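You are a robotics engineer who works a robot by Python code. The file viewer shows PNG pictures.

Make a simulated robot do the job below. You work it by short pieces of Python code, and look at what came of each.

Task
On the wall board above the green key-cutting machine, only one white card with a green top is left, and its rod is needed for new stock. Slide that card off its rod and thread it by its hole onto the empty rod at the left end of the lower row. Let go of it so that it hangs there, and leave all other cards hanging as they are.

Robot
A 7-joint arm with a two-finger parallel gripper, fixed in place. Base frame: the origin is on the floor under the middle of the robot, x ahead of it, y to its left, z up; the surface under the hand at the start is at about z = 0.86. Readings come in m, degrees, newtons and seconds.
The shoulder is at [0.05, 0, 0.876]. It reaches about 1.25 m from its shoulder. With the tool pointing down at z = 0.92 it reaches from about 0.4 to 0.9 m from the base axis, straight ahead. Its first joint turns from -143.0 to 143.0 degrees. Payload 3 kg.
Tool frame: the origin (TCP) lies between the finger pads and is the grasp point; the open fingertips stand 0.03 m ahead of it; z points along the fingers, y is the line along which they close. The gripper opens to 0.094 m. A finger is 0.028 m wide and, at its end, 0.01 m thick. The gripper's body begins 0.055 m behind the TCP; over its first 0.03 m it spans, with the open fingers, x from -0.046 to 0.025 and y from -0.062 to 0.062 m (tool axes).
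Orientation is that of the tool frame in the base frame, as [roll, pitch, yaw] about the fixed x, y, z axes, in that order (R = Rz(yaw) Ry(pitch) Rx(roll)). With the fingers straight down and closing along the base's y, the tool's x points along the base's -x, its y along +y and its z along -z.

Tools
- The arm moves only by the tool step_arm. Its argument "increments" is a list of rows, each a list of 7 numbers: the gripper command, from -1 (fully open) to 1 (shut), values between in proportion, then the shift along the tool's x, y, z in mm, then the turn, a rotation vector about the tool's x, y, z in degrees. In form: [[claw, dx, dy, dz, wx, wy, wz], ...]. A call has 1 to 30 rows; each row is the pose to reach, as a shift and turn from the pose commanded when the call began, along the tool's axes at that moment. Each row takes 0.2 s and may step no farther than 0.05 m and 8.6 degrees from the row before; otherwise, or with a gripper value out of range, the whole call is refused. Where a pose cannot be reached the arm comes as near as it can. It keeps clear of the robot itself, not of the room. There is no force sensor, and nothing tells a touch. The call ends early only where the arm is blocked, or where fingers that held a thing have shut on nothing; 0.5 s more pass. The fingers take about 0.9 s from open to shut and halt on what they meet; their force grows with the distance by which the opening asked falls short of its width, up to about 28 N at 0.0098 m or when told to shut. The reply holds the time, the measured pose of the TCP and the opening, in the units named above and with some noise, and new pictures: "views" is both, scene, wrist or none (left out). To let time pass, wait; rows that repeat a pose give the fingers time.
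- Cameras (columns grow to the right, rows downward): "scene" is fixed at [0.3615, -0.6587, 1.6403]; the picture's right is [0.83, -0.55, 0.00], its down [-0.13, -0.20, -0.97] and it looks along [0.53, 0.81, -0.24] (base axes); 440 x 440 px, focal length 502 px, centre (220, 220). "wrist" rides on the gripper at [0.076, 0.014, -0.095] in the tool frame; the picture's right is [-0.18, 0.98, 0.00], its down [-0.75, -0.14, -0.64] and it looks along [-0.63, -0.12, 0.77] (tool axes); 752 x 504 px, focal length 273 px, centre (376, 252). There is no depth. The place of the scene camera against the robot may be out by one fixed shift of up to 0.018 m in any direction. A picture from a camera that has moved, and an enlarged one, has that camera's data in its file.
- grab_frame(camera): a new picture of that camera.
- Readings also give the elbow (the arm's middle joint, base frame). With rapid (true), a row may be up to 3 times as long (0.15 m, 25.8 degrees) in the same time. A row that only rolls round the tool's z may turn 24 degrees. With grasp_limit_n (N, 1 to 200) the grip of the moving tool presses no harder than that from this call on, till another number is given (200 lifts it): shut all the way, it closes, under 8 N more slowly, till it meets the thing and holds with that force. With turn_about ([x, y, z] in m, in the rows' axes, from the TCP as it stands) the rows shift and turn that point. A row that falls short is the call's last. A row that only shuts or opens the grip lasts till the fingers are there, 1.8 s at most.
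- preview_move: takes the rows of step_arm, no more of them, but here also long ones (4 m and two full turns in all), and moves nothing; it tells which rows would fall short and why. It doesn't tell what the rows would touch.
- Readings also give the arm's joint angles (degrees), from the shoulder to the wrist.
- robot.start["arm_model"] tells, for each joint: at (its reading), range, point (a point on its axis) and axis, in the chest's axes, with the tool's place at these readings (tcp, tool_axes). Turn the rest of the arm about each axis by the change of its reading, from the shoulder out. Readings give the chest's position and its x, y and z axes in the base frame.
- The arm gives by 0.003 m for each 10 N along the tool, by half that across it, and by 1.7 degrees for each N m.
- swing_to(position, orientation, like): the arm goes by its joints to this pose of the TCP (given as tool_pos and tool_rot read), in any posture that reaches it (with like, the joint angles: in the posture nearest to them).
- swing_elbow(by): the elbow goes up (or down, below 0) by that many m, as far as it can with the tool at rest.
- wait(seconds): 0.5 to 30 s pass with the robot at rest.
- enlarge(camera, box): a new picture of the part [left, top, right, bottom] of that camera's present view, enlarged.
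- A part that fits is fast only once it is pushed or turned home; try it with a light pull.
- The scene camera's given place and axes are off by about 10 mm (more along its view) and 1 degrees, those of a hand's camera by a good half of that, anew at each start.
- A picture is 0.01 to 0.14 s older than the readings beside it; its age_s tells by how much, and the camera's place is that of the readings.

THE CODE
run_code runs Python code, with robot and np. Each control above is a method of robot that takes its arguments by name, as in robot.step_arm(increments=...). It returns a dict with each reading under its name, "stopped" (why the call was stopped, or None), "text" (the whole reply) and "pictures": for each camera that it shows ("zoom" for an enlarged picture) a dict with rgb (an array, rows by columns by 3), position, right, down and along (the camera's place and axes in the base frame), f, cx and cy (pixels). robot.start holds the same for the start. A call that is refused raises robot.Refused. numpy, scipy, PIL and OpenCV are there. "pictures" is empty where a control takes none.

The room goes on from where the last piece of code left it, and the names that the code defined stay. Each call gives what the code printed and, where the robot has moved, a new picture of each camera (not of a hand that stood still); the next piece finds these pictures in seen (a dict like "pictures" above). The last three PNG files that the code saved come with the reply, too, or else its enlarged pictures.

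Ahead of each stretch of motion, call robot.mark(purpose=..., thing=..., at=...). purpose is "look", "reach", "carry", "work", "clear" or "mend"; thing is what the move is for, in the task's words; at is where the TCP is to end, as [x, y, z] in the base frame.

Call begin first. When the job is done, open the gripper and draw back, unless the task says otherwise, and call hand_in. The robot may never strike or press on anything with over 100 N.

Request:
begin()

```text
The code runs in /workdir/runs/start0.
time_s: 0.0
tool_pos: [0.5736, -0.0032, 1.1891]
tool_rot: [-180.0, 0.0, -180.0]
finger_gap: 0.0939
joint angles: [-0.3, 4.5, 0.5, 19.8, -0.9, 29.2, 0.2]
elbow: [0.3133, -0.006, 1.5046]
chest position: [-0.0003, -0.0, 0.9629]
chest axes: [[1.0, 0.0, -0.0001], [0.0, 1.0, 0.0], [0.0001, 0.0, 1.0]]
at 0 s; pictures: scene, wrist
```

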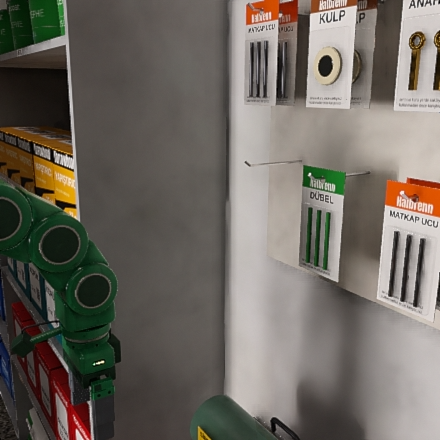

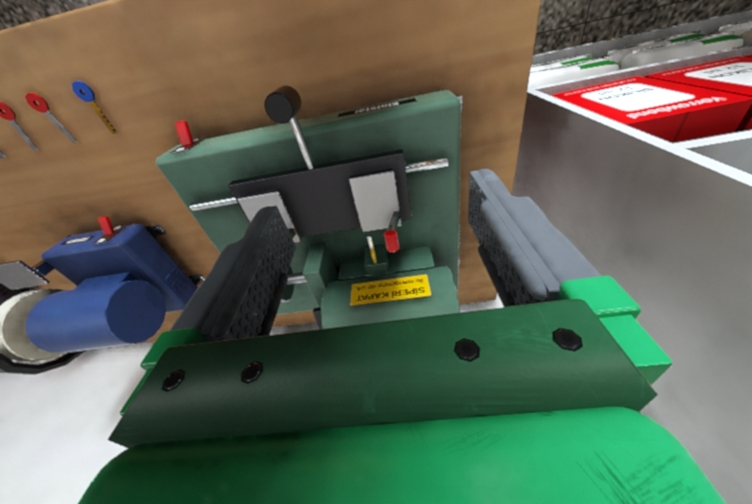

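```python
from PIL import Image
import json
print({k:v for k,v in robot.start.items() if k not in('pictures',)})
for k,p in robot.start['pictures'].items():
    print(k,{a:b for a,b in p.items() if a!='rgb'})
z1=robot.enlarge(camera='scene',box=[230,130,390,290])
print(z1['text'])
print({a:b for a,b in z1['pictures']['zoom'].items() if a!='rgb'}, z1['pictures']['zoom']['rgb'].shape)
z2=robot.enlarge(camera='scene',box=[235,130,315,210])
z3=robot.enlarge(camera='scene',box=[295,140,375,220])
```

```text
{'stopped': None, 'text': 'time_s: 0.0\ntool_pos: [0.5736, -0.0032, 1.1891]\ntool_rot: [-180.0, 0.0, -180.0]\nfinger_gap: 0.0939\njoint angles: [-0.3, 4.5, 0.5, 19.8, -0.9, 29.2, 0.2]\nelbow: [0.3133, -0.006, 1.5046]\nchest position: [-0.0003, -0.0, 0.9629]\nchest axes: [[1.0, 0.0, -0.0001], [0.0, 1.0, 0.0], [0.0001, 0.0, 1.0]]', 'time_s': 0.0, 'tool_pos': [0.5736, -0.0032, 1.1891], 'tool_rot': [-180.0, 0.0, -180.0], 'finger_gap': 0.0939, 'joint angles': [-0.3, 4.5, 0.5, 19.8, -0.9, 29.2, 0.2], 'elbow': [0.3133, -0.006, 1.5046], 'chest position': [-0.0003, -0.0, 0.9629], 'chest axes': [[1.0, 0.0, -0.0001], [0.0, 1.0, 0.0], [0.0001, 0.0, 1.0]], 'arm_model': {'at': [-0.34, 4.47, 0.48, 19.77, -0.94, 29.17, 0.16], 'range': [[-141.0, 141.0], [-24.0, 37.0], [-36.0, 36.0], [-17.0, 37.0], [-164.0, 164.0], [-39.0, 39.0], [-172.0, 172.0]], 'point': [[0.0499, 0.0, -0.0848], [0.069, 0.0001, 0.1626], [0.107, -0.0004, 0.3218], [0.3141, -0.0036, 0.5435], [0.3959, -0.0034, 0.54], [0.5744, -0.0029, 0.4226], [0.5745, -0.0029, 0.3626]], 'axis': [[0.0001, 0.0, -1.0], [-0.0176, 2.9999, 0.0001], [1.9455, 0.0114, -0.4636], [-0.0079, 3.9995, 0.0653], [0.9991, 0.0027, -0.0432], [-0.008, 3.0, 0.0], [0.0003, 0.0, -1.0]], 'slides': [False, False, False, False, False, False, False], 'tcp': [0.5745, -0.0029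, 0.2276], 'tool_axes': [[-1.0, 0.0, -0.0003], [0.0, 1.0, 0.0], [0.0003, 0.0, -1.0]]}}
scene {'position': array([ 0.3615, -0.6587,  1.6403]), 'right': array([ 0.8345, -0.551 ,  0.    ]), 'down': array([-0.1346, -0.2039, -0.9697]), 'along': array([ 0.5343,  0.8092, -0.2444]), 'f': 502.3, 'cx': 220.0, 'cy': 220.0, 'age_s': 0.032}
wrist {'position': array([0.4981, 0.0117, 1.2834]), 'right': array([0.1846, 0.9828, 0.0013]), 'down': array([ 0.7536, -0.1424,  0.6418]), 'along': array([ 0.6309, -0.1175, -0.7669]), 'f': 272.7, 'cx': 376.0, 'cy': 252.0, 'age_s': 0.027}
2.75 times; it has an f, cx and cy of its own
{'position': array([ 0.3615, -0.6587,  1.6403]), 'right': array([ 0.8345, -0.551 ,  0.    ]), 'down': array([-0.1346, -0.2039, -0.9697]), 'along': array([ 0.5343,  0.8092, -0.2444]), 'f': 1381.3, 'cx': -27.5, 'cy': 247.5, 'age_s': 0.032} (440, 440, 3)
at 0 s; pictures: 002_zoom.png, 003_zoom.png, 004_zoom.png
```

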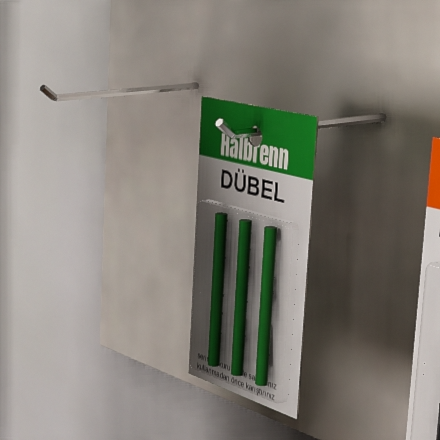

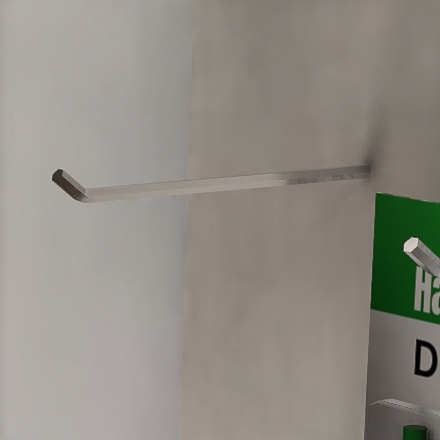

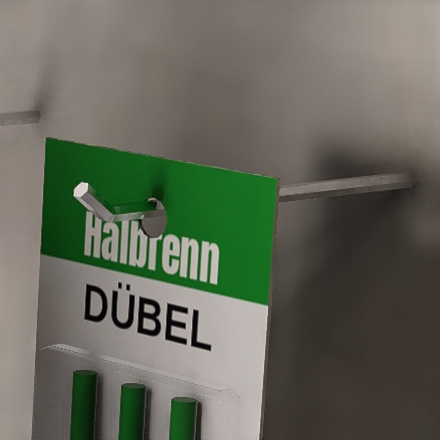

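```python
def ray(p,u,v):
    d=p['along']+p['right']*(u-p['cx'])/p['f']+p['down']*(v-p['cy'])/p['f']
    return np.array(p['position']),d/np.linalg.norm(d)
def hit(p,u,v,ax,val):
    o,d=ray(p,u,v); return o+d*(val-o[ax])/d[ax]
def proj(p,X):
    d=np.array(X)-p['position']; z=d@p['along']
    return np.array([p['cx']+p['f']*(d@p['right'])/z,p['cy']+p['f']*(d@p['down'])/z])
np.set_printoptions(precision=4,suppress=True)
S=robot.start['pictures']['scene'];W=robot.start['pictures']['wrist']
for uv in [(470,305),(495,300),(290,325),(518,180),(535,30),(230,335)]:
    print(uv,hit(W,*uv,2,0.86))
Z2=z2['pictures']['zoom'];Z3=z3['pictures']['zoom'];Z1=z1['pictures']['zoom']
for x in [0.85,0.9,0.95,1.0,1.05,1.1]:
    a=hit(Z2,370,172,0,x);b=hit(Z3,412,181,0,x)
    print(x,a,b,hit(Z2,84,196,1,a[1]),hit(Z3,112,214,1,b[1]))
za=robot.enlarge(camera='scene',box=[220,0,440,220])
zb=robot.enlarge(camera='scene',box=[180,220,400,440])
zc=robot.enlarge(camera='wrist',box=[376,100,752,400])
```

```text
(470, 305) [1.053  0.1394 0.86  ]
(495, 300) [1.0451 0.1972 0.86  ]
(290, 325) [ 1.0487 -0.3193  0.86  ]
(518, 180) [0.737  0.2071 0.86  ]
(535, 30) [0.5392 0.1995 0.86  ]
(230, 335) [ 1.0615 -0.4966  0.86  ]
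0.85 [ 0.85   -0.1303  1.5471] [ 0.85   -0.2513  1.5461] [ 0.7582 -0.1303  1.548 ] [ 0.759  -0.2513  1.5471]
0.9 [ 0.9    -0.0762  1.5376] [ 0.9    -0.2096  1.5365] [ 0.7988 -0.0762  1.5385] [ 0.7997 -0.2096  1.5375]
0.95 [ 0.95   -0.0222  1.528 ] [ 0.95   -0.1679  1.5268] [ 0.8394 -0.0222  1.5291] [ 0.8404 -0.1679  1.528 ]
1.0 [1.     0.0319 1.5185] [ 1.     -0.1262  1.5172] [0.88   0.0319 1.5196] [ 0.8811 -0.1262  1.5184]
1.05 [1.05   0.086  1.5089] [ 1.05   -0.0845  1.5075] [0.9206 0.086  1.5102] [ 0.9218 -0.0845  1.5089]
1.1 [1.1    0.1401 1.4994] [ 1.1    -0.0428  1.4979] [0.9612 0.1401 1.5007] [ 0.9625 -0.0428  1.4993]
at 0 s; pictures: 005_zoom.png, 006_zoom.png, 007_zoom.png
```

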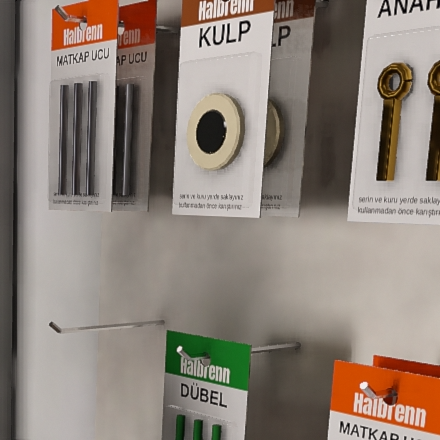

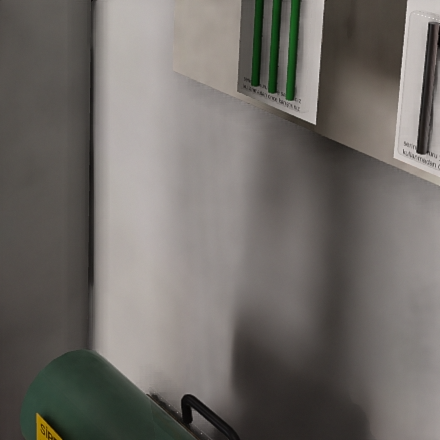

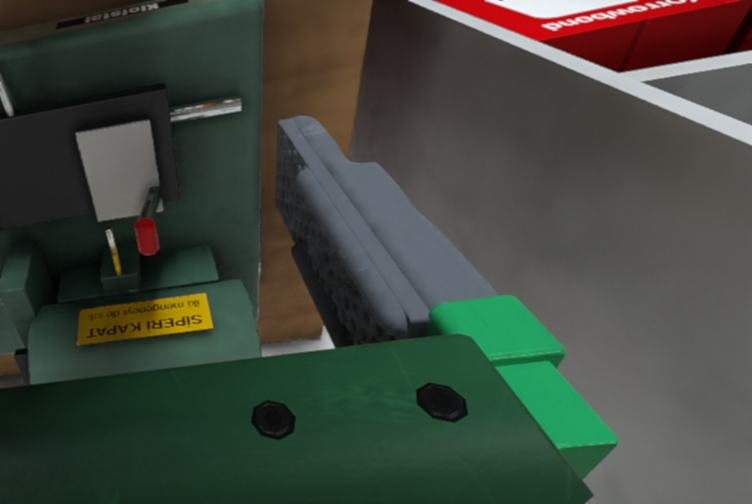

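```python
print(hit(S,226,200,0,1.05),hit(S,226,200,1,0.2), hit(S,72,100,1,0.2))
for xb in [1.0,1.03,1.05]:
    b=hit(Z3,412,181,0,xb)
    h=hit(Z3,153,209,1,b[1]); xc=h[0]
    print(xb,'hole',h,'tip',hit(Z3,82,190,1,b[1]),'bend',hit(Z3,112,214,1,b[1]))
    for n,uv in dict(TL=(202,97),TR=(319,116),BL=(189,373),BR=(297,419)).items():
        print('  ',n,hit(Z1,*uv,0,xc))
    print('  hole',[hit(Z3,*uv,0,xc) for uv in [(153,197),(153,238),(140,216),(167,219)]])
from scipy.spatial.transform import Rotation as Rot
def Rm(rpy): return Rot.from_euler('xyz',rpy,degrees=True).as_matrix()
print(Rm(robot.start['tool_rot']))
```

```text
[1.05   0.3569 1.3825] [0.9436 0.2    1.4223] [0.6313 0.2    1.6296]
1.0 hole [ 0.8962 -0.1262  1.5184] tip [ 0.8698 -0.1262  1.5259] bend [ 0.8811 -0.1262  1.5184]
   TL [ 0.8962 -0.0834  1.5324]
   TR [ 0.8962 -0.1707  1.5328]
   BL [ 0.8962 -0.0819  1.368 ]
   BR [ 0.8962 -0.1683  1.367 ]
  hole [array([ 0.8962, -0.126 ,  1.5216]), array([ 0.8962, -0.1267,  1.5105]), array([ 0.8962, -0.1214,  1.5158]), array([ 0.8962, -0.1316,  1.5164])]
1.03 hole [ 0.9213 -0.1012  1.5127] tip [ 0.8937 -0.1012  1.5205] bend [ 0.9055 -0.1012  1.5127]
   TL [ 0.9213 -0.0563  1.5273]
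   TR [ 0.9213 -0.1478  1.5277]
   BL [ 0.9213 -0.0548  1.3552]
   BR [ 0.9213 -0.1453  1.3541]
  hole [array([ 0.9213, -0.1009,  1.5161]), array([ 0.9213, -0.1017,  1.5045]), array([ 0.9213, -0.0962,  1.51  ]), array([ 0.9213, -0.1068,  1.5106])]
1.05 hole [ 0.9381 -0.0845  1.5089] tip [ 0.9096 -0.0845  1.5169] bend [ 0.9218 -0.0845  1.5089]
   TL [ 0.9381 -0.0383  1.524 ]
   TR [ 0.9381 -0.1325  1.5244]
   BL [ 0.9381 -0.0367  1.3467]
   BR [ 0.9381 -0.1299  1.3456]
  hole [array([ 0.9381, -0.0842,  1.5124]), array([ 0.9381, -0.0851,  1.5004]), array([ 0.9381, -0.0794,  1.5061]), array([ 0.9381, -0.0903,  1.5067])]
[[-1. -0.  0.]
 [-0.  1. -0.]
 [ 0. -0. -1.]]
at 0 s; pictures: none, as the robot has not moved
```

```python
def tri(obs):
    A=np.zeros((3,3));b=np.zeros(3)
    for p,u,v in obs:
        o,d=ray(p,u,v);M=np.eye(3)-np.outer(d,d);A+=M;b+=M@o
    X=np.linalg.solve(A,b)
    res=[np.linalg.norm(np.cross(X-ray(p,u,v)[0],ray(p,u,v)[1])) for p,u,v in obs]
    return X,np.array(res)
# side panel front edge
for uv in [(560,105),(650,143),(745,186)]:
    o,d=ray(W,*uv);o2,d2=ray(S,72,100)
    t=np.linalg.solve(np.c_[d[:2],-d2[:2]],(o2-o)[:2]);P=o+d*t[0];print(P,hit(S,226,200,1,P[1]))
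cur_p=np.array(robot.start['tool_pos']);cur_R=Rm(robot.start['tool_rot'])
def row(p,R,g,p0=None,R0=None):
    p0=cur_p if p0 is None else p0;R0=cur_R if R0 is None else R0
    return [float(g)]+list(map(float,R0.T@(np.array(p)-p0)*1000))+list(map(float,Rot.from_matrix(R0.T@R).as_rotvec(degrees=True)))
def frame(z,y):
    z=np.array(z,float);z/=np.linalg.norm(z);y=np.array(y,float);y-=z*(y@z);y/=np.linalg.norm(y)
    return np.c_[np.cross(y,z),y,z]
RF=frame([1,0,0],[0,1,0])
print(robot.preview_move(increments=[row([0.72,-0.09,1.38],RF,-1),row([0.91,-0.1,1.48],RF,-1),row([0.97,0.07,1.48],RF,-1)])['text'])
for tilt in [0,10,20,30]:
  for s in [1,-1]:
    t=np.radians(tilt);RA=frame([np.sin(t),0,np.cos(t)],[s,0,0])
    g=np.array([0.92,-0.1,1.51])-RA[:,2]*0.165
    print(tilt,s,robot.preview_move(increments=[row([0.72,-0.09,1.3],RF,-1),row(g-RA[:,2]*0.04,RA,-1),row(g,RA,-1),row(g+[0.04,0.17,0],RA,-1)])['text'])
```

```text
[0.6664 0.3116 0.7476] [1.0193 0.3116 1.394 ]
[0.6685 0.3182 0.9454] [1.0238 0.3182 1.3923]
[0.6668 0.3129 1.0611] [1.0202 0.3129 1.3937]
every row is in reach
0 1 would fall short: row 3, 4 (row 3: the arm can't take that pose from this posture; short by 0.029 m and 1.0 degrees; no clear posture reaches the last pose from here; it does with the tool turned by [0.0, 15.0, 0.0] degrees about the base axes)
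0 -1 would fall short: row 2, 3, 4 (row 2: joint 6 at its end (1 is at the shoulder); short by 0.12 m and 152.0 degrees; no clear posture reaches the last pose from here; it does with the tool turned by [0.0, 15.0, 0.0] degrees about the base axes)
10 1 every row is in reach
10 -1 every row is in reach
20 1 every row is in reach
20 -1 every row is in reach
30 1 every row is in reach
30 -1 every row is in reach
at 0 s; pictures: scene, wrist
```

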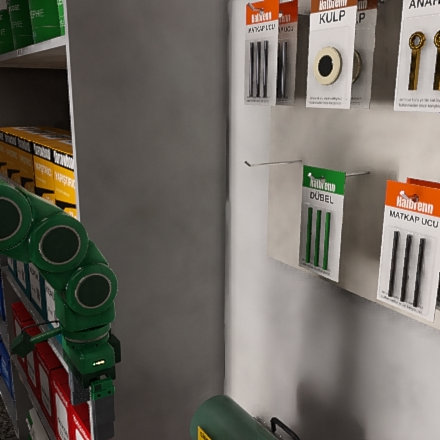

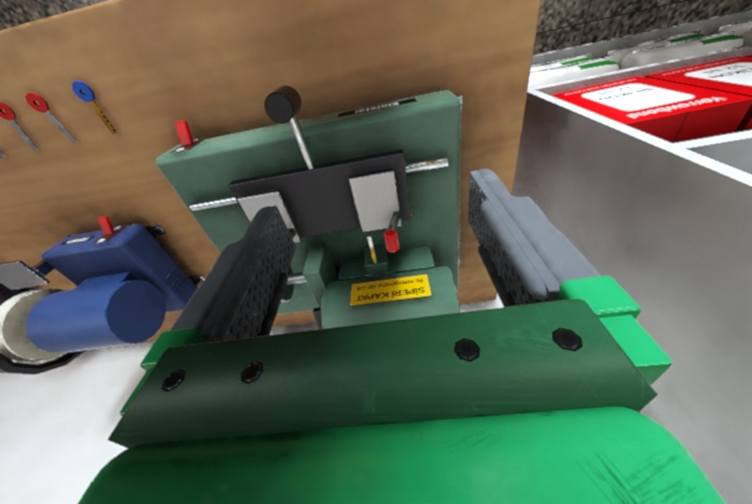

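```python
z4=robot.enlarge(camera='scene',box=[285,190,360,265])
z5=robot.enlarge(camera='scene',box=[282,220,357,295])
z6=robot.enlarge(camera='scene',box=[350,170,440,260])
```

```text
at 0 s; pictures: 018_zoom.png, 019_zoom.png, 020_zoom.png
```

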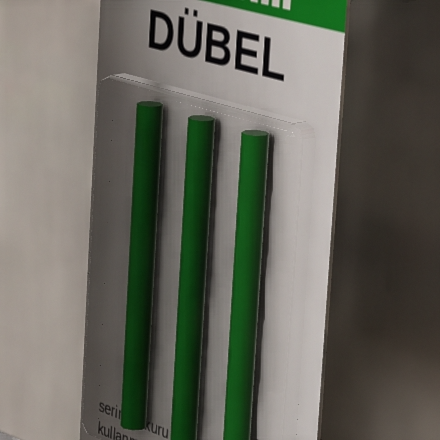

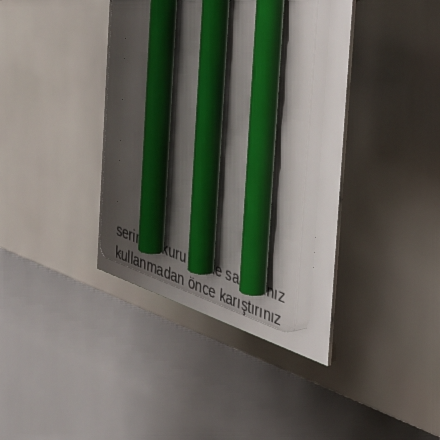

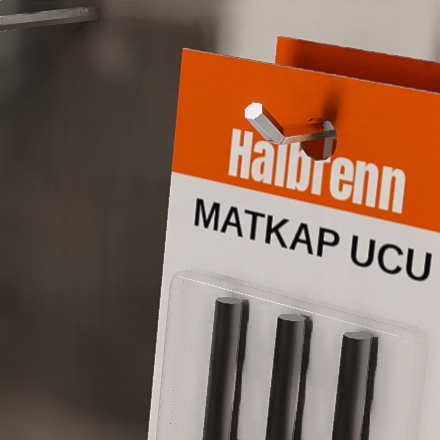

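```python
from scipy.spatial.transform import Slerp
grip=-1.0
log=[]
def path_rows(wps,g=None,vmax=0.03,wmax=6.0,nmin=2,ease=True):
    """wps: list of (p,R); returns list of poses"""
    P=[cur_p]+[np.array(w[0],float) for w in wps];Rs=[cur_R]+[w[1] for w in wps]
    seg=[max(np.linalg.norm(P[i+1]-P[i])/vmax,np.degrees(Rot.from_matrix(Rs[i].T@Rs[i+1]).magnitude())/wmax,1e-6) for i in range(len(wps))]
    T=np.r_[0,np.cumsum(seg)];n=min(30,max(nmin,int(np.ceil(T[-1]*(1.25 if ease else 1)))))
    sl=Slerp(T,Rot.from_matrix(Rs));out=[]
    for k in range(1,n+1):
        s=k/n
        if ease: s=0.4*s+0.6*(3*s*s-2*s**3)
        t=min(s*T[-1],T[-1])
        out.append((np.array([np.interp(t,T,[p[a] for p in P]) for a in range(3)]),sl(t).as_matrix()))
    return out
def run(poses,g=None,views='both',preview=False,**kw):
    global cur_p,cur_R,grip
    g=grip if g is None else g
    gs=g if hasattr(g,'__len__') else [g]*len(poses)
    rows=[row(p,R,gg) for (p,R),gg in zip(poses,gs)]
    if preview: return robot.preview_move(increments=rows)['text']
    r=robot.step_arm(increments=rows,views=views,**kw)
    cur_p,cur_R=np.array(poses[-1][0]),poses[-1][1];grip=gs[-1]
    log.append(r);print(r['text'],'\nstopped',r['stopped'],'cmd',cur_p,'roterr',Rot.from_matrix(Rm(r['tool_rot'])@cur_R.T).as_rotvec(degrees=True))
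    return r
tgt=[0.75,-0.10,1.44]
ps=path_rows([(tgt,RF)])
print(len(ps),run(ps,preview=True))
robot.mark(purpose='reach',thing='white card with a green top',at=tgt)
r1=run(ps)
```

```text
19 every row is in reach
time_s: 4.3
tool_pos: [0.7506, -0.1014, 1.44]
tool_rot: [-95.0, 89.7, -95.1]
finger_gap: 0.0939
joint angles: [1.5, 1.0, 11.4, 25.0, -11.1, -4.2, -12.2]
elbow: [0.2455, -0.1082, 1.4857]
joints allow a turn about the tool's z of: [290.0, -280.0]
chest position: [-0.0003, -0.0, 0.9629]
chest axes: [[1.0, 0.0, -0.0001], [0.0, 1.0, 0.0], [0.0001, 0.0, 1.0]] 
stopped None cmd [ 0.75 -0.1   1.44] roterr [-0.2988  0.0264 -0.1   ]
at 4 s; pictures: scene, wrist
```

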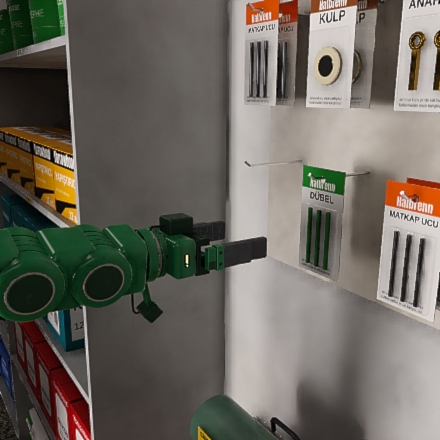

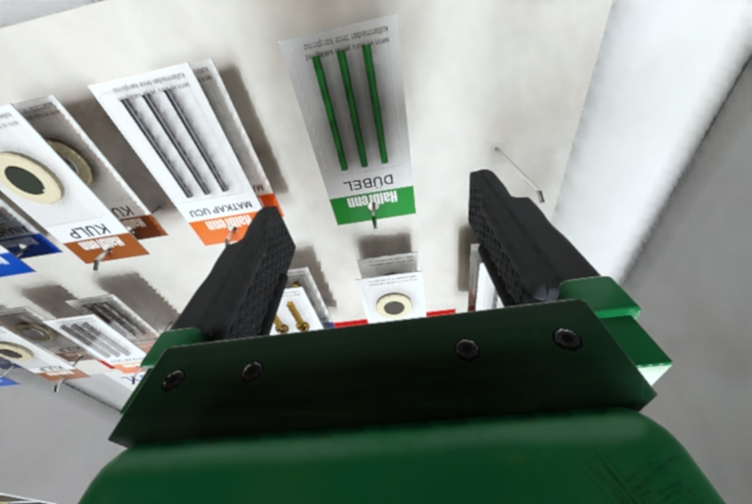

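```python
def zoom(cam,box): return robot.enlarge(camera=cam,box=box)['pictures']['zoom']
W1=seen['wrist'];S1=seen['scene']
Wa=zoom('wrist',[310,165,435,249]);Wb=zoom('wrist',[265,0,415,100]);Wc=zoom('wrist',[460,135,585,219])
print({a:b for a,b in Wa.items() if a!='rgb'})
```

```text
{'position': array([ 0.6559, -0.0869,  1.363 ]), 'right': array([0.0029, 0.984 , 0.178 ]), 'down': array([-0.6423, -0.1345,  0.7545]), 'along': array([ 0.7663, -0.1165,  0.6317]), 'f': 1636.1, 'cx': 397.0, 'cy': 522.0, 'age_s': 0.033}
at 4 s; pictures: 024_zoom.png, 025_zoom.png, 026_zoom.png
```

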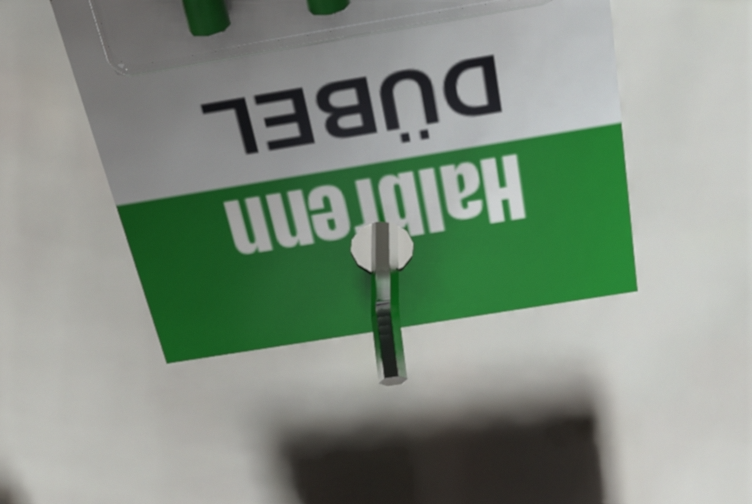

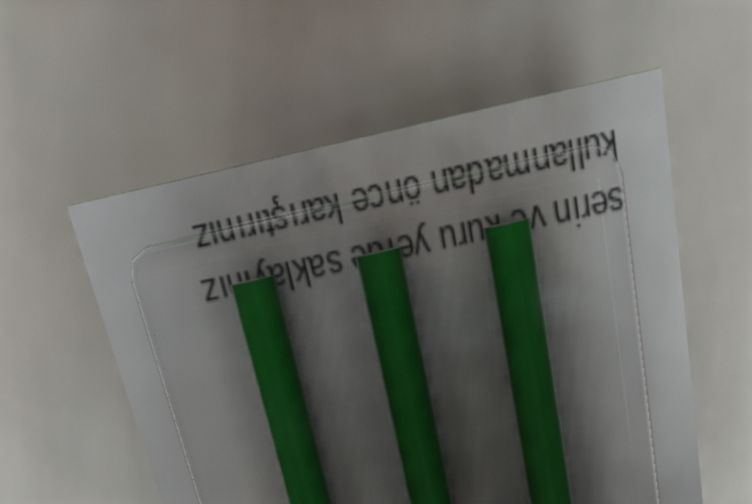

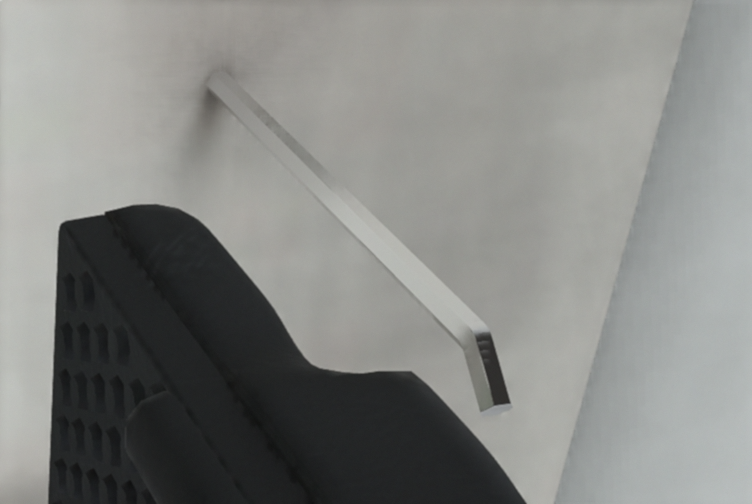

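```python
obs=dict(
TL=[(Z3,47,138),(Wa,637,290.5)],TR=[(Z3,277,177),(Wa,167,363)],
BL=[(z5['pictures']['zoom'],97,269),(Wb,661,68)],BR=[(z5['pictures']['zoom'],329,366),(Wb,68,206)],
hole=[(Z3,153.5,217.5),(Wa,381.5,248)],gtip=[(Z3,82,190),(Wa,393,380)],
etip=[(Z2,58,176),(Wc,495,410)],ebend=[(Z2,84,196),(Wc,476,338)],ebase=[(Z2,370,172),(Wc,216,79)])
P={}
for k,o in obs.items():
    P[k],res=tri(o);print(k,P[k],res)
print(np.linalg.norm(P['TL']-P['TR']),np.linalg.norm(P['BL']-P['BR']),np.linalg.norm(P['TL']-P['BL']))
Sa=zoom('scene',[185,195,275,285])
Rr=Rm(r1['tool_rot']);pr=np.array(r1['tool_pos'])
for y in (-0.047,-0.057,0.047):
    for x in (-0.014,0.014):
        X=pr+Rr@[x,y,0.03];print(x,y,proj(Sa,X),proj(W1,X))
Wd=zoom('wrist',[200,190,350,290]);We=zoom('wrist',[420,160,570,260])
```

```text
TL [ 0.9098 -0.0716  1.5285] [0.0025 0.0025]
TR [ 0.9091 -0.1597  1.5284] [0.0024 0.0024]
BL [ 0.9055 -0.072   1.3615] [0.0014 0.0014]
BR [ 0.9069 -0.1589  1.3607] [0.0009 0.0009]
hole [ 0.9094 -0.1156  1.5114] [0.0024 0.0024]
gtip [ 0.8826 -0.1152  1.5215] [0.0025 0.0025]
etip [0.8842 0.0472 1.5224] [0.0029 0.0029]
ebend [0.8947 0.0474 1.5151] [0.0029 0.0029]
ebase [1.0141 0.0447 1.5145] [0.0022 0.0022]
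0.08817516022471994 0.08700830796252255 0.1670982622783953
-0.014 -0.047 [417.5874 194.0911] [301.3241 246.9924]
0.014 -0.047 [415.4322 290.2655] [282.2612 206.0291]
-0.014 -0.057 [440.5694 202.2071] [285.2701 249.3859]
0.014 -0.057 [438.1617 299.4474] [264.3904 209.0544]
-0.014 0.047 [225.5882 126.2875] [464.6952 222.6354]
0.014 0.047 [225.3332 213.4722] [465.9871 174.9275]
at 4 s; pictures: 027_zoom.png, 028_zoom.png, 029_zoom.png
```

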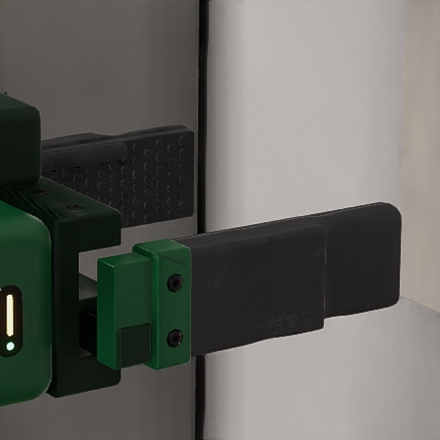

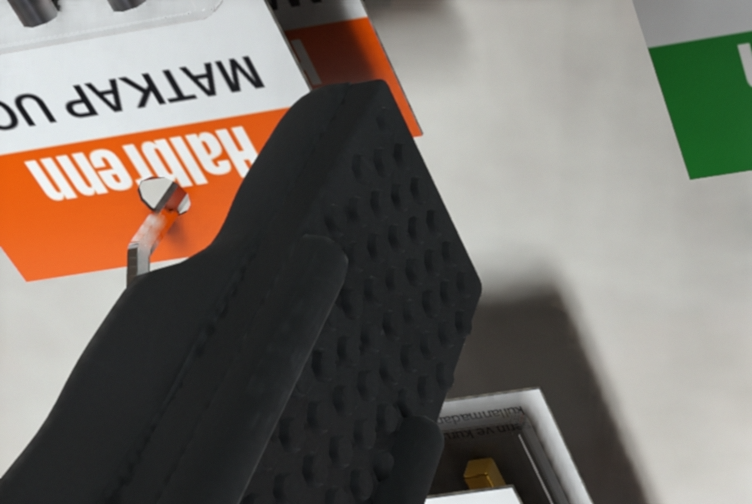

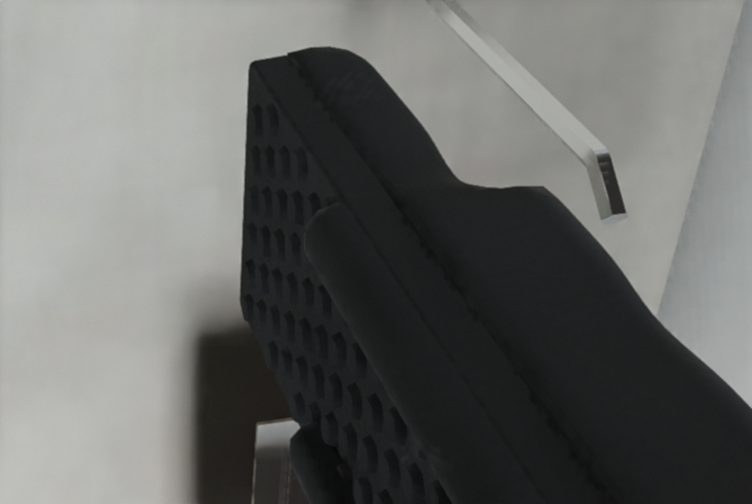

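```python
tgt=[0.84,-0.114,1.466]
robot.mark(purpose='reach',thing='white card with a green top',at=tgt)
r2=run(path_rows([(tgt,RF)],vmax=0.022))
W2=r2['pictures']['wrist']
for k in P: print(k,proj(W2,P[k]))
```

```text
time_s: 6.0
tool_pos: [0.8418, -0.1125, 1.4656]
tool_rot: [58.0, 89.8, 57.9]
finger_gap: 0.0939
joint angles: [-7.8, 5.1, 14.4, 18.5, -14.4, -0.4, -13.2]
elbow: [0.3331, -0.1131, 1.4698]
joints allow a turn about the tool's z of: [320.0, -290.0]
chest position: [-0.0003, -0.0, 0.9629]
chest axes: [[1.0, 0.0, -0.0001], [0.0, 1.0, 0.0], [0.0001, 0.0, 1.0]] 
stopped None cmd [ 0.84  -0.114  1.466] roterr [ 0.1695 -0.1061 -0.1   ]
TL [444.0183 247.3329]
TR [333.9421 263.4121]
BL [432.2113 -85.7853]
BR [220.4692 -26.6336]
hole [384.1288 238.7611]
gtip [387.9269 273.1094]
etip [640.9276 238.3378]
ebend [634.0312 219.7061]
ebase [543.3056 152.4742]
at 6 s; pictures: scene, wrist
```

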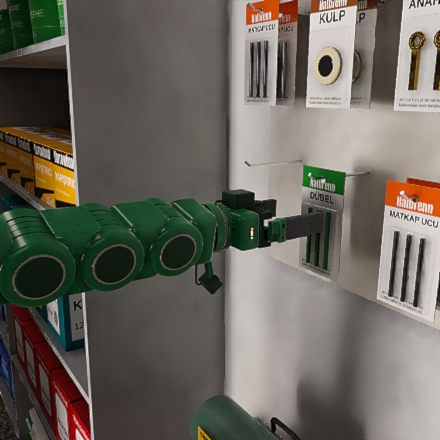

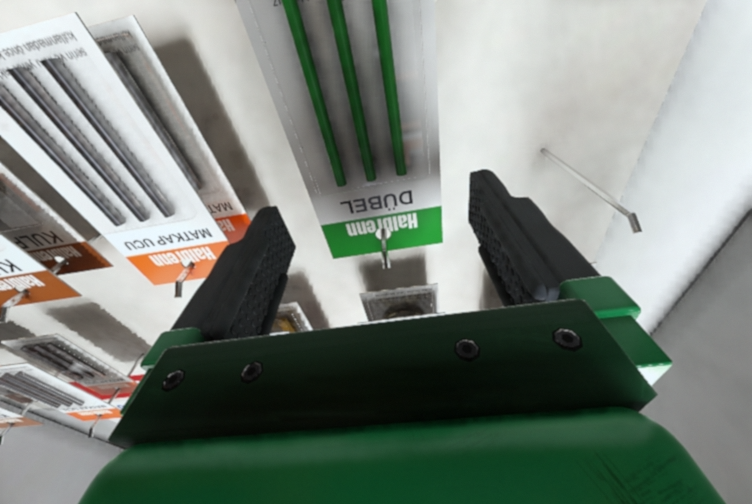

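```python
W2a=zoom('wrist',[310,185,460,285]);W2b=zoom('wrist',[515,140,665,240]);S2a=zoom('scene',[255,180,345,270])
print(W2['position'],W2a['position'],W2b['position'],seen['wrist']['position'])
print(W2['along'],W2a['along'],W2b['along'],seen['wrist']['along'])
print(W1['position'],Wa['position'],Wb['position'],Wc['position'],Wd['position'],We['position'])
```

```text
[ 0.7459 -0.0983  1.3883] [ 0.7459 -0.0983  1.3883] [ 0.7459 -0.0983  1.3883] [ 0.7459 -0.0983  1.3883]
[ 0.7659 -0.1208  0.6314] [ 0.7659 -0.1208  0.6314] [ 0.7659 -0.1208  0.6314] [ 0.7659 -0.1208  0.6314]
[ 0.6559 -0.0869  1.363 ] [ 0.6559 -0.0869  1.363 ] [ 0.6559 -0.0869  1.363 ] [ 0.6559 -0.0869  1.363 ] [ 0.6559 -0.0869  1.363 ] [ 0.6559 -0.0869  1.363 ]
at 6 s; pictures: 032_zoom.png, 033_zoom.png, 034_zoom.png
```

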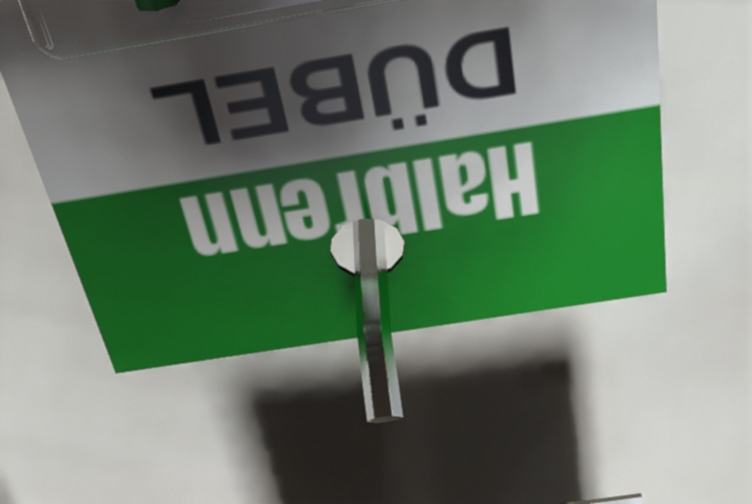

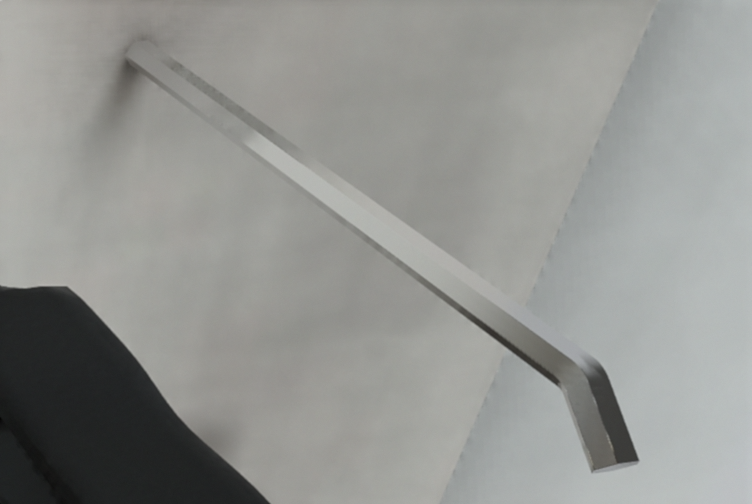

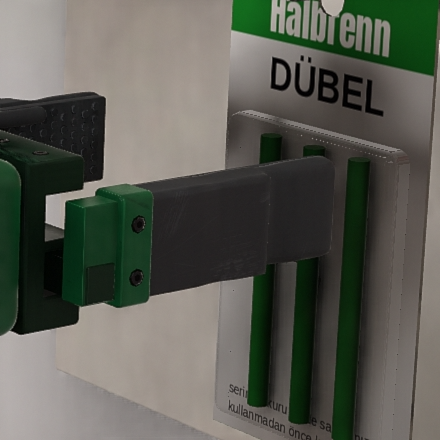

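```python
W2c=zoom('wrist',[140,320,290,420]);W2d=zoom('wrist',[440,295,590,395]);S2b=zoom('scene',[255,185,329,259])
```

```text
at 6 s; pictures: 035_zoom.png, 036_zoom.png, 037_zoom.png
```

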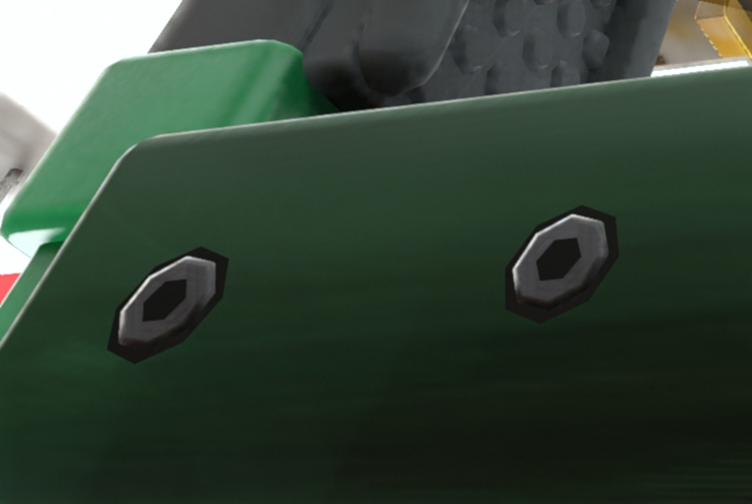

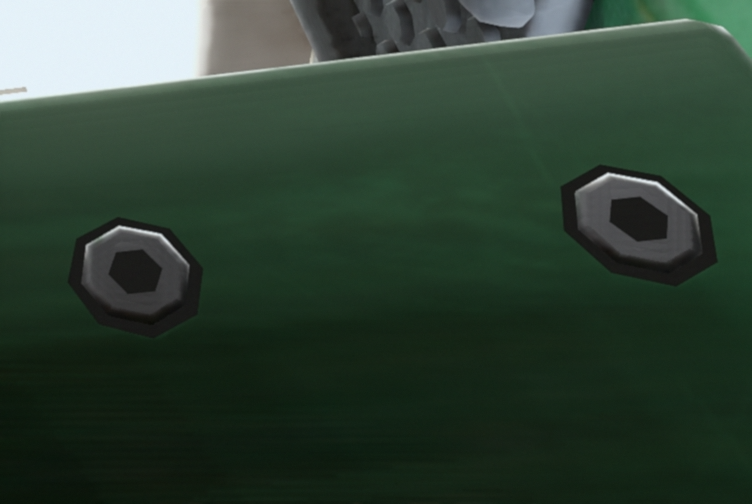

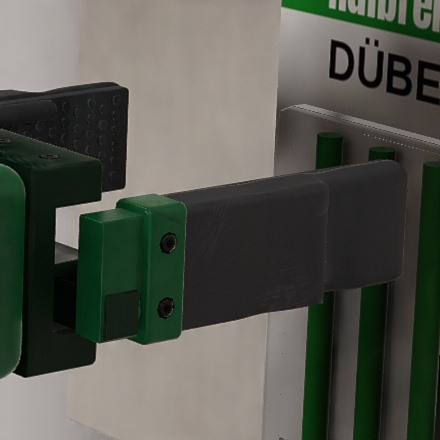

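```python
from scipy.optimize import least_squares
Z5=z5['pictures']['zoom']
poses={1:r1,2:r2}
def tp(r): return np.array(r['tool_pos']),Rm(r['tool_rot'])
def camR(p): return np.c_[p['right'],p['down'],p['along']]
cs=[];Rc=[]
for r,w in [(robot.start,W),(r1,W1),(r2,W2)]:
    p,R=tp(r);cs.append(R.T@(w['position']-p));Rc.append(R.T@camR(w))
print(np.array(cs))
c0=np.mean(cs,0);Rc0=Rot.from_matrix(Rc).mean().as_matrix()
rv=lambda v:Rot.from_rotvec(v,degrees=True).as_matrix()
prior={}
def par(n,v,s): prior[n]=(np.atleast_1d(np.array(v,float)),np.broadcast_to(np.array(s,float),np.atleast_1d(v).shape))
par('sp',[0,0,0],0.01);par('sr',[0,0,0],0.8);par('wp',[0,0,0],0.005);par('wr',[0,0,0],0.5)
for i in poses: par(f'p{i}',[0,0,0],0.0007);par(f'r{i}',[0,0,0],0.15)
for k in ['etip','ebend','ebase','gtip']: par(k,P[k],0.1)
par('hole',P['hole'],0.1);par('cr',[0,0,0],[1,2,3]);par('cdim',[0.044,0.017,0.150,0.018],0.02)
par('fin',[0.0135,0.047,0.03],[0.0007,0.001,0.001]);par('scr',[0.02,0.02,0.04,-0.07],0.02);par('hs',[0.007,-0.062,-0.05],0.02)
par('yaw',0,2)
def cardpt(q,n):
    w,t,b,g=q['cdim']
    return np.array(dict(TL=[0,w,t],TR=[0,-w,t],BL=[0,w,-b],BR=[0,-w,-b],GL=[0,w,-g],GR=[0,-w,-g],H=[0,0,0])[n])
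def tool(q,i):
    p,R=tp(poses[i]);return p+q[f'p{i}'],rv(q[f'r{i}'])@R
def point(q,n,i):
    if n.startswith('c_'): return q['hole']+rv(q['cr'])@cardpt(q,n[2:])
    if n.startswith('h_'):
        p,R=tool(q,i);return p+R@RF.T@(q['hh']+rv(q['hr'])@cardpt(q,n[2:]))
    if n=='gbase': return q['gtip']+q['ebase']-q['etip']
    if n=='gbend': return q['gtip']+q['ebend']-q['etip']
    if n in q: return q[n]
    p,R=tool(q,i);f=q['fin'];s=q['scr'];h=q['hs']
    L=dict(fPT=[-f[0],f[1],f[2]],fPB=f,fMT=[-f[0],-f[1],f[2]],fMB=[f[0],-f[1],f[2]],
      s1=[s[0],-s[2],s[3]],s2=[s[0],-s[1],s[3]],s3=[s[0],s[1],s[3]],s4=[s[0],s[2],s[3]],hT=[-h[0],h[1],h[2]],hB=h)[n]
    return p+R@np.array(L)
def cam(q,pic,i):
    if np.linalg.norm(pic['position']-S['position'])<1e-3:
        c=S['position']+q['sp'];R=rv(q['sr'])@camR(S)
    else:
        p,Rt=tool(q,i);c=p+Rt@(c0+q['wp']);R=Rt@rv(q['wr'])@Rc0
    return dict(position=c,right=R[:,0],down=R[:,1],along=R[:,2],f=pic['f'],cx=pic['cx'],cy=pic['cy'])
O=[]
def ob(pic,i,s=1.5,**k):
    for n,uv in k.items(): O.append((pic,i,n,np.array(uv,float),s))
ob(Z3,1,c_TL=(47,138),c_TR=(277,177),c_H=(153.5,217.5),gtip=(82,190),c_GL=(41,254),c_GR=(267,304));ob(Z3,1,3,gbase=(412,181),gbend=(111,213))
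ob(Z5,1,c_BL=(97,269),c_BR=(329,366));ob(Z2,1,etip=(58,176),ebend=(84,196));ob(Z2,1,3,ebase=(370,172))
ob(Wa,1,c_TL=(637,290.5),c_TR=(167,363),c_H=(381.5,249),gtip=(393,380),c_GL=(621,123),c_GR=(117,206))
ob(Wb,1,c_BL=(661,68),c_BR=(68,206));ob(Wc,1,etip=(495,410));ob(Wc,1,3,ebend=(476,338),ebase=(216,79))
ob(W2a,2,c_TL=(666,292),c_TR=(116,373),c_H=(367.5,248),gtip=(384.5,419),c_GL=(660,105),c_GR=(52,204))
ob(W2b,2,etip=(615,466));ob(W2b,2,3,ebend=(582,376),ebase=(139,52))
ob(We,1,4,fPT=(240,320),fPB=(249,61));ob(Wd,1,4,fMT=(483,290),fMB=(386,80))
ob(Sa,1,2.5,fPT=(193,129),fPB=(193,216));ob(Sa,1,hT=(175,283.5),hB=(174.5,338))
ob(S2b,2,2.5,fPT=(128,87),fPB=(125,189));ob(S2b,2,hT=(169,243),hB=(167,308))
ob(W2c,2,s1=(165,301),s2=(559,260));ob(W2d,2,s3=(135,271.5),s4=(639,218.5))
def solve(verbose=True):
    names=list(prior);x0=np.concatenate([prior[n][0] for n in names]);sg=np.concatenate([prior[n][1] for n in names])
    idx=np.cumsum([0]+[len(prior[n][0]) for n in names])
    un=lambda x:{n:x[idx[j]:idx[j+1]] for j,n in enumerate(names)}
    def F(u):
        q=un(x0+u*sg)
        r=[(proj(cam(q,pic,i),point(q,n,i))-uv)/s for pic,i,n,uv,s in O]
        Ry=rv([0,0,q['yaw'][0]]).T
        a=Ry@(q['ebase']-q['ebend']);b=Ry@(q['etip']-q['ebend']);c=Ry@(q['gtip']-q['etip'])
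        return np.concatenate(r+[u,[a[1]/0.0005,b[1]/0.0003,c[0]/0.0005,c[2]/0.0005,a[2]/0.003]])
    so=least_squares(F,np.zeros(len(x0)),loss='soft_l1',f_scale=2.5)
    q=un(x0+so.x*sg);sd=un(np.sqrt(np.diag(np.linalg.inv(so.jac.T@so.jac)))*sg)
    if verbose:
        print('cost',so.cost,len(O))
        for n in names: print(n,q[n],'+-',sd[n])
        for pic,i,n,uv,s in O:
            e=proj(cam(q,pic,i),point(q,n,i))-uv
            if np.abs(e).max()>1.5*s: print('res',i,n,e)
    return q
q=solve()
```

```text
[[ 0.0755  0.0149 -0.0943]
 [ 0.077   0.0147 -0.0947]
 [ 0.0772  0.0138 -0.0961]]
cost 10.443831568810676 49
sp [ 0.0103 -0.0107 -0.0003] +- [0.0046 0.0049 0.0035]
sr [-0.0379 -0.343   0.4702] +- [0.1657 0.3298 0.2189]
wp [-0.003  -0.0016  0.0034] +- [0.001  0.0004 0.0015]
wr [-0.6252  0.312  -0.2403] +- [0.0798 0.3221 0.1234]
p1 [ 0.0002  0.0004 -0.0001] +- [0.0006 0.0005 0.0006]
r1 [-0.0455  0.0131 -0.0032] +- [0.1088 0.1232 0.1135]
p2 [-0.0003 -0.0004  0.0001] +- [0.0006 0.0005 0.0006]
r2 [-0.0263  0.0051 -0.0197] +- [0.1086 0.1262 0.1164]
etip [0.8933 0.0502 1.5251] +- [0.0015 0.0015 0.001 ]
ebend [0.9037 0.0503 1.5177] +- [0.0016 0.0015 0.001 ]
ebase [1.0262 0.0502 1.5173] +- [0.0025 0.0016 0.0014]
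gtip [ 0.8929 -0.1152  1.5249] +- [0.0014 0.0006 0.0009]
hole [ 0.9202 -0.1152  1.5146] +- [0.0015 0.0006 0.001 ]
cr [-0.0012  0.1775 -0.03  ] +- [0.1471 0.3529 0.2276]
cdim [0.0449 0.0172 0.1529 0.017 ] +- [0.0004 0.0003 0.0012 0.0003]
fin [0.0141 0.0476 0.0298] +- [0.0002 0.0005 0.001 ]
scr [ 0.0248  0.0215  0.0393 -0.064 ] +- [0.0012 0.0005 0.0009 0.0014]
hs [ 0.0074 -0.0652 -0.0501] +- [0.0002 0.0019 0.0019]
yaw [-0.0888] +- [0.2463]
res 1 fPT [-0.7048 -7.0018]
at 6 s; pictures: none, as the robot has not moved
```

```python
tgt=[0.883,-0.1157,1.468]
robot.mark(purpose='reach',thing='white card with a green top',at=[0.903,-0.1155,1.468])
r3=run(path_rows([(tgt,RF)],vmax=0.014))
W3=r3['pictures']['wrist']
W3a=zoom('wrist',[240,185,390,330]);W3b=zoom('wrist',[370,150,520,310]);S3a=zoom('scene',[282,160,362,240])
```

```text
time_s: 7.3
tool_pos: [0.8854, -0.1155, 1.466]
tool_rot: [58.9, 89.9, 58.8]
finger_gap: 0.0939
joint angles: [-16.3, 7.0, 18.0, 14.7, -16.7, 1.6, -16.6]
elbow: [0.3763, -0.1083, 1.4492]
joints allow a turn about the tool's z of: [270.0, -170.0]
chest position: [-0.0003, -0.0, 0.9629]
chest axes: [[1.0, 0.0, -0.0001], [0.0, 1.0, 0.0], [0.0001, 0.0, 1.0]] 
stopped None cmd [ 0.883  -0.1157  1.468 ] roterr [ 0.0856 -0.0517 -0.1   ]
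at 7 s; pictures: scene, wrist, 039_zoom.png, 040_zoom.png, 041_zoom.png
```

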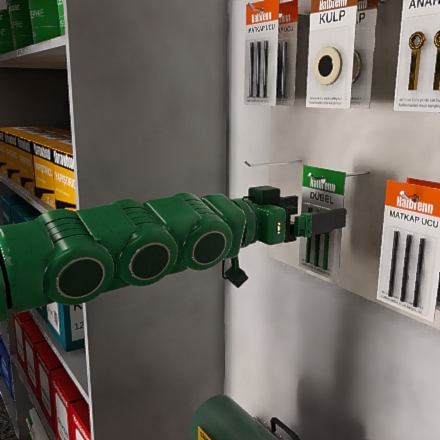

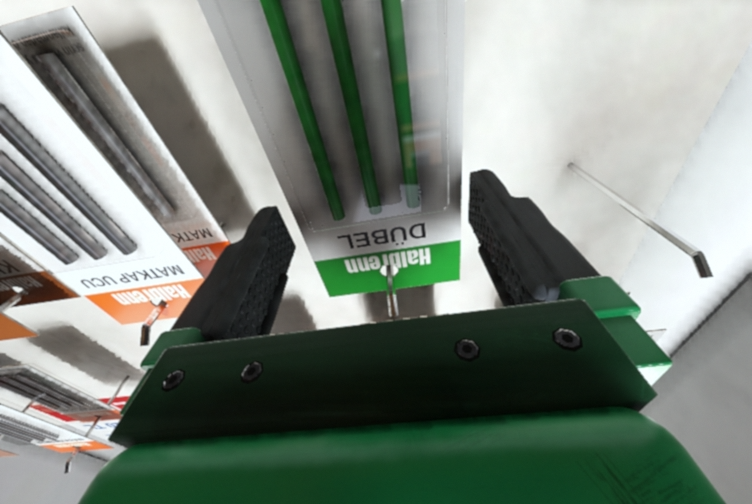

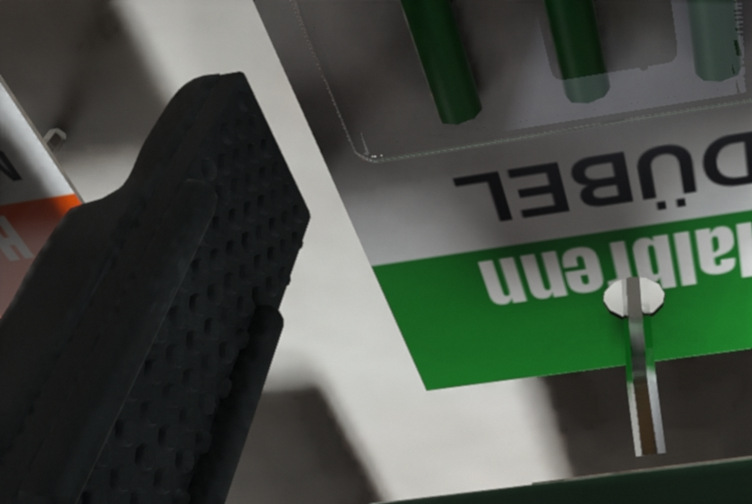

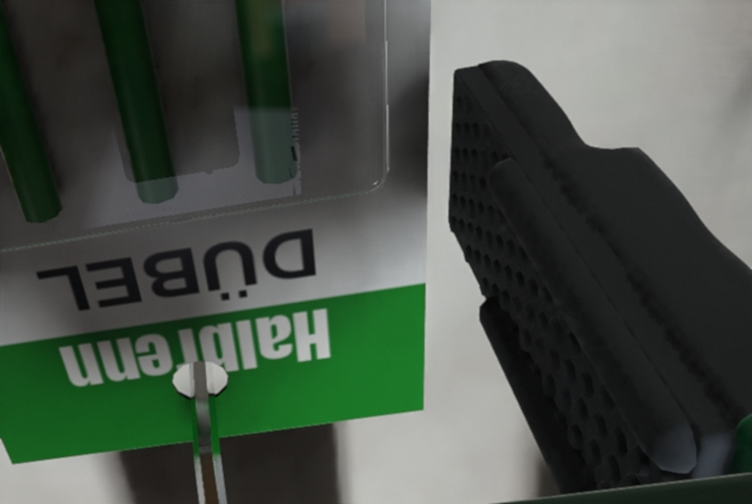

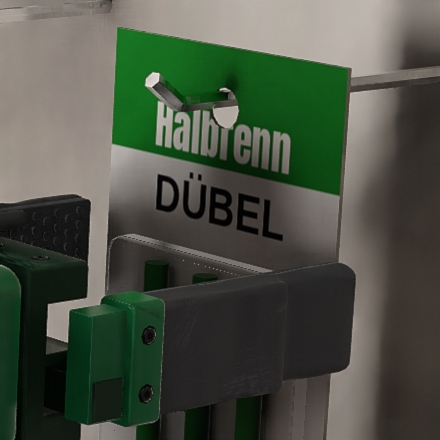

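```python
def addpose(i,r):
    poses[i]=r;par(f'p{i}',[0,0,0],0.0007);par(f'r{i}',[0,0,0],0.15)
addpose(3,r3)
ob(W3a,3,c_TR=(427,390),c_GR=(373,266),c_H=(633.5,299),gtip=(650,455))
ob(W3b,3,c_TR=(13,463),c_TL=(423,410),c_GL=(425,283),c_H=(200.5,381))
ob(S3a,3,hT=(149,335),hB=(146,393))
W3c=zoom('wrist',[625,205,751,290]);W3d=zoom('wrist',[550,140,676,225])
q=solve()
p,R=tool(q,3)
for n in ['c_GL','c_GR','c_H']: print(n,R.T@(point(q,n,3)-p))
for n in ['etip','ebend']: print(n,proj(cam(q,W3c,3),q[n]))
print(proj(cam(q,W3d,3),q['ebase']))
```

```text
cost 12.855572214794922 59
sp [ 0.0099 -0.0125  0.0016] +- [0.0041 0.0041 0.0032]
sr [-0.0367 -0.1393  0.4887] +- [0.1623 0.2987 0.2083]
wp [-0.0031 -0.0016  0.0028] +- [0.0009 0.0004 0.0014]
wr [-0.6278  0.4785 -0.2414] +- [0.079  0.2937 0.1218]
p1 [ 0.0003  0.0005 -0.0004] +- [0.0006 0.0005 0.0006]
r1 [-0.0388  0.0213  0.0139] +- [0.103  0.1212 0.107 ]
p2 [ 0.0001 -0.0003 -0.0003] +- [0.0005 0.0004 0.0005]
r2 [-0.0282  0.0123  0.0166] +- [0.1027 0.1168 0.1043]
etip [0.8939 0.0508 1.5248] +- [0.0014 0.0012 0.0008]
ebend [0.9043 0.0509 1.5173] +- [0.0014 0.0012 0.0008]
ebase [1.0272 0.0508 1.5166] +- [0.0021 0.0013 0.0012]
gtip [ 0.8935 -0.1152  1.5246] +- [0.0013 0.0005 0.0008]
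hole [ 0.921  -0.1151  1.5142] +- [0.0013 0.0005 0.0008]
cr [0.0016 0.3882 0.0017] +- [0.1418 0.3244 0.1955]
cdim [0.0451 0.0173 0.1534 0.017 ] +- [0.0003 0.0002 0.001  0.0002]
fin [0.0141 0.0478 0.0298] +- [0.0002 0.0004 0.001 ]
scr [ 0.0247  0.0216  0.0394 -0.0644] +- [0.0011 0.0005 0.0009 0.0013]
hs [ 0.0075 -0.0645 -0.0497] +- [0.0002 0.0016 0.0018]
yaw [-0.0914] +- [0.2395]
p3 [-0.0004 -0.0002  0.0007] +- [0.0006 0.0005 0.0005]
r3 [-0.0031  0.0099 -0.0416] +- [0.1286 0.1358 0.1264]
res 1 fPT [-0.545  -6.7253]
c_GL [-0.0304  0.0458  0.0359]
c_GR [-0.0305 -0.0443  0.0361]
c_H [-0.0475  0.0008  0.0361]
etip [482.9845 432.2833]
ebend [423.4479 293.3933]
[118.3123 146.7973]
at 7 s; pictures: 043_zoom.png, 044_zoom.png
```

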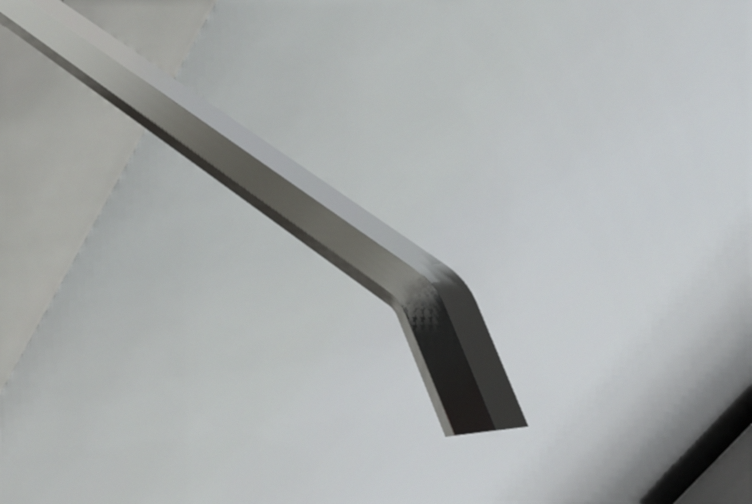

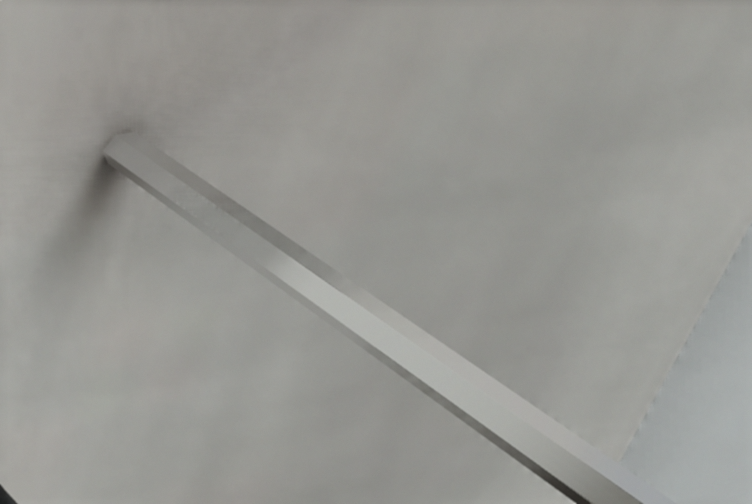

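```python
ob(W3c,3,etip=(486.5,431));ob(W3c,3,3,ebend=(428,292));ob(W3d,3,3,ebase=(119,145))
tgt=cur_p+[0.0185,0.0007,0]
robot.mark(purpose='reach',thing='white card with a green top',at=list(map(float,tgt)))
ps=path_rows([(tgt,RF)],vmax=0.007)
r4=run(ps+[ps[-1]],g=[-1]*len(ps)+[1],grasp_limit_n=8)
W4a=zoom('wrist',[300,235,480,335]);S4a=zoom('scene',[285,155,359,229])
```

```text
time_s: 9.0
tool_pos: [0.9022, -0.113, 1.4676]
tool_rot: [40.6, 89.7, 40.5]
finger_gap: 0.0896
joint angles: [-21.7, 7.8, 20.2, 12.6, -16.6, 2.8, -19.9]
elbow: [0.3969, -0.1001, 1.4341]
joints allow a turn about the tool's z of: [250.0, -150.0]
chest position: [-0.0003, -0.0, 0.9629]
chest axes: [[1.0, 0.0, -0.0001], [0.0, 1.0, 0.0], [0.0001, 0.0, 1.0]] 
stopped None cmd [ 0.9015 -0.115   1.468 ] roterr [ 0.195 -0.228 -0.1  ]
at 9 s; pictures: scene, wrist, 046_zoom.png, 047_zoom.png
```

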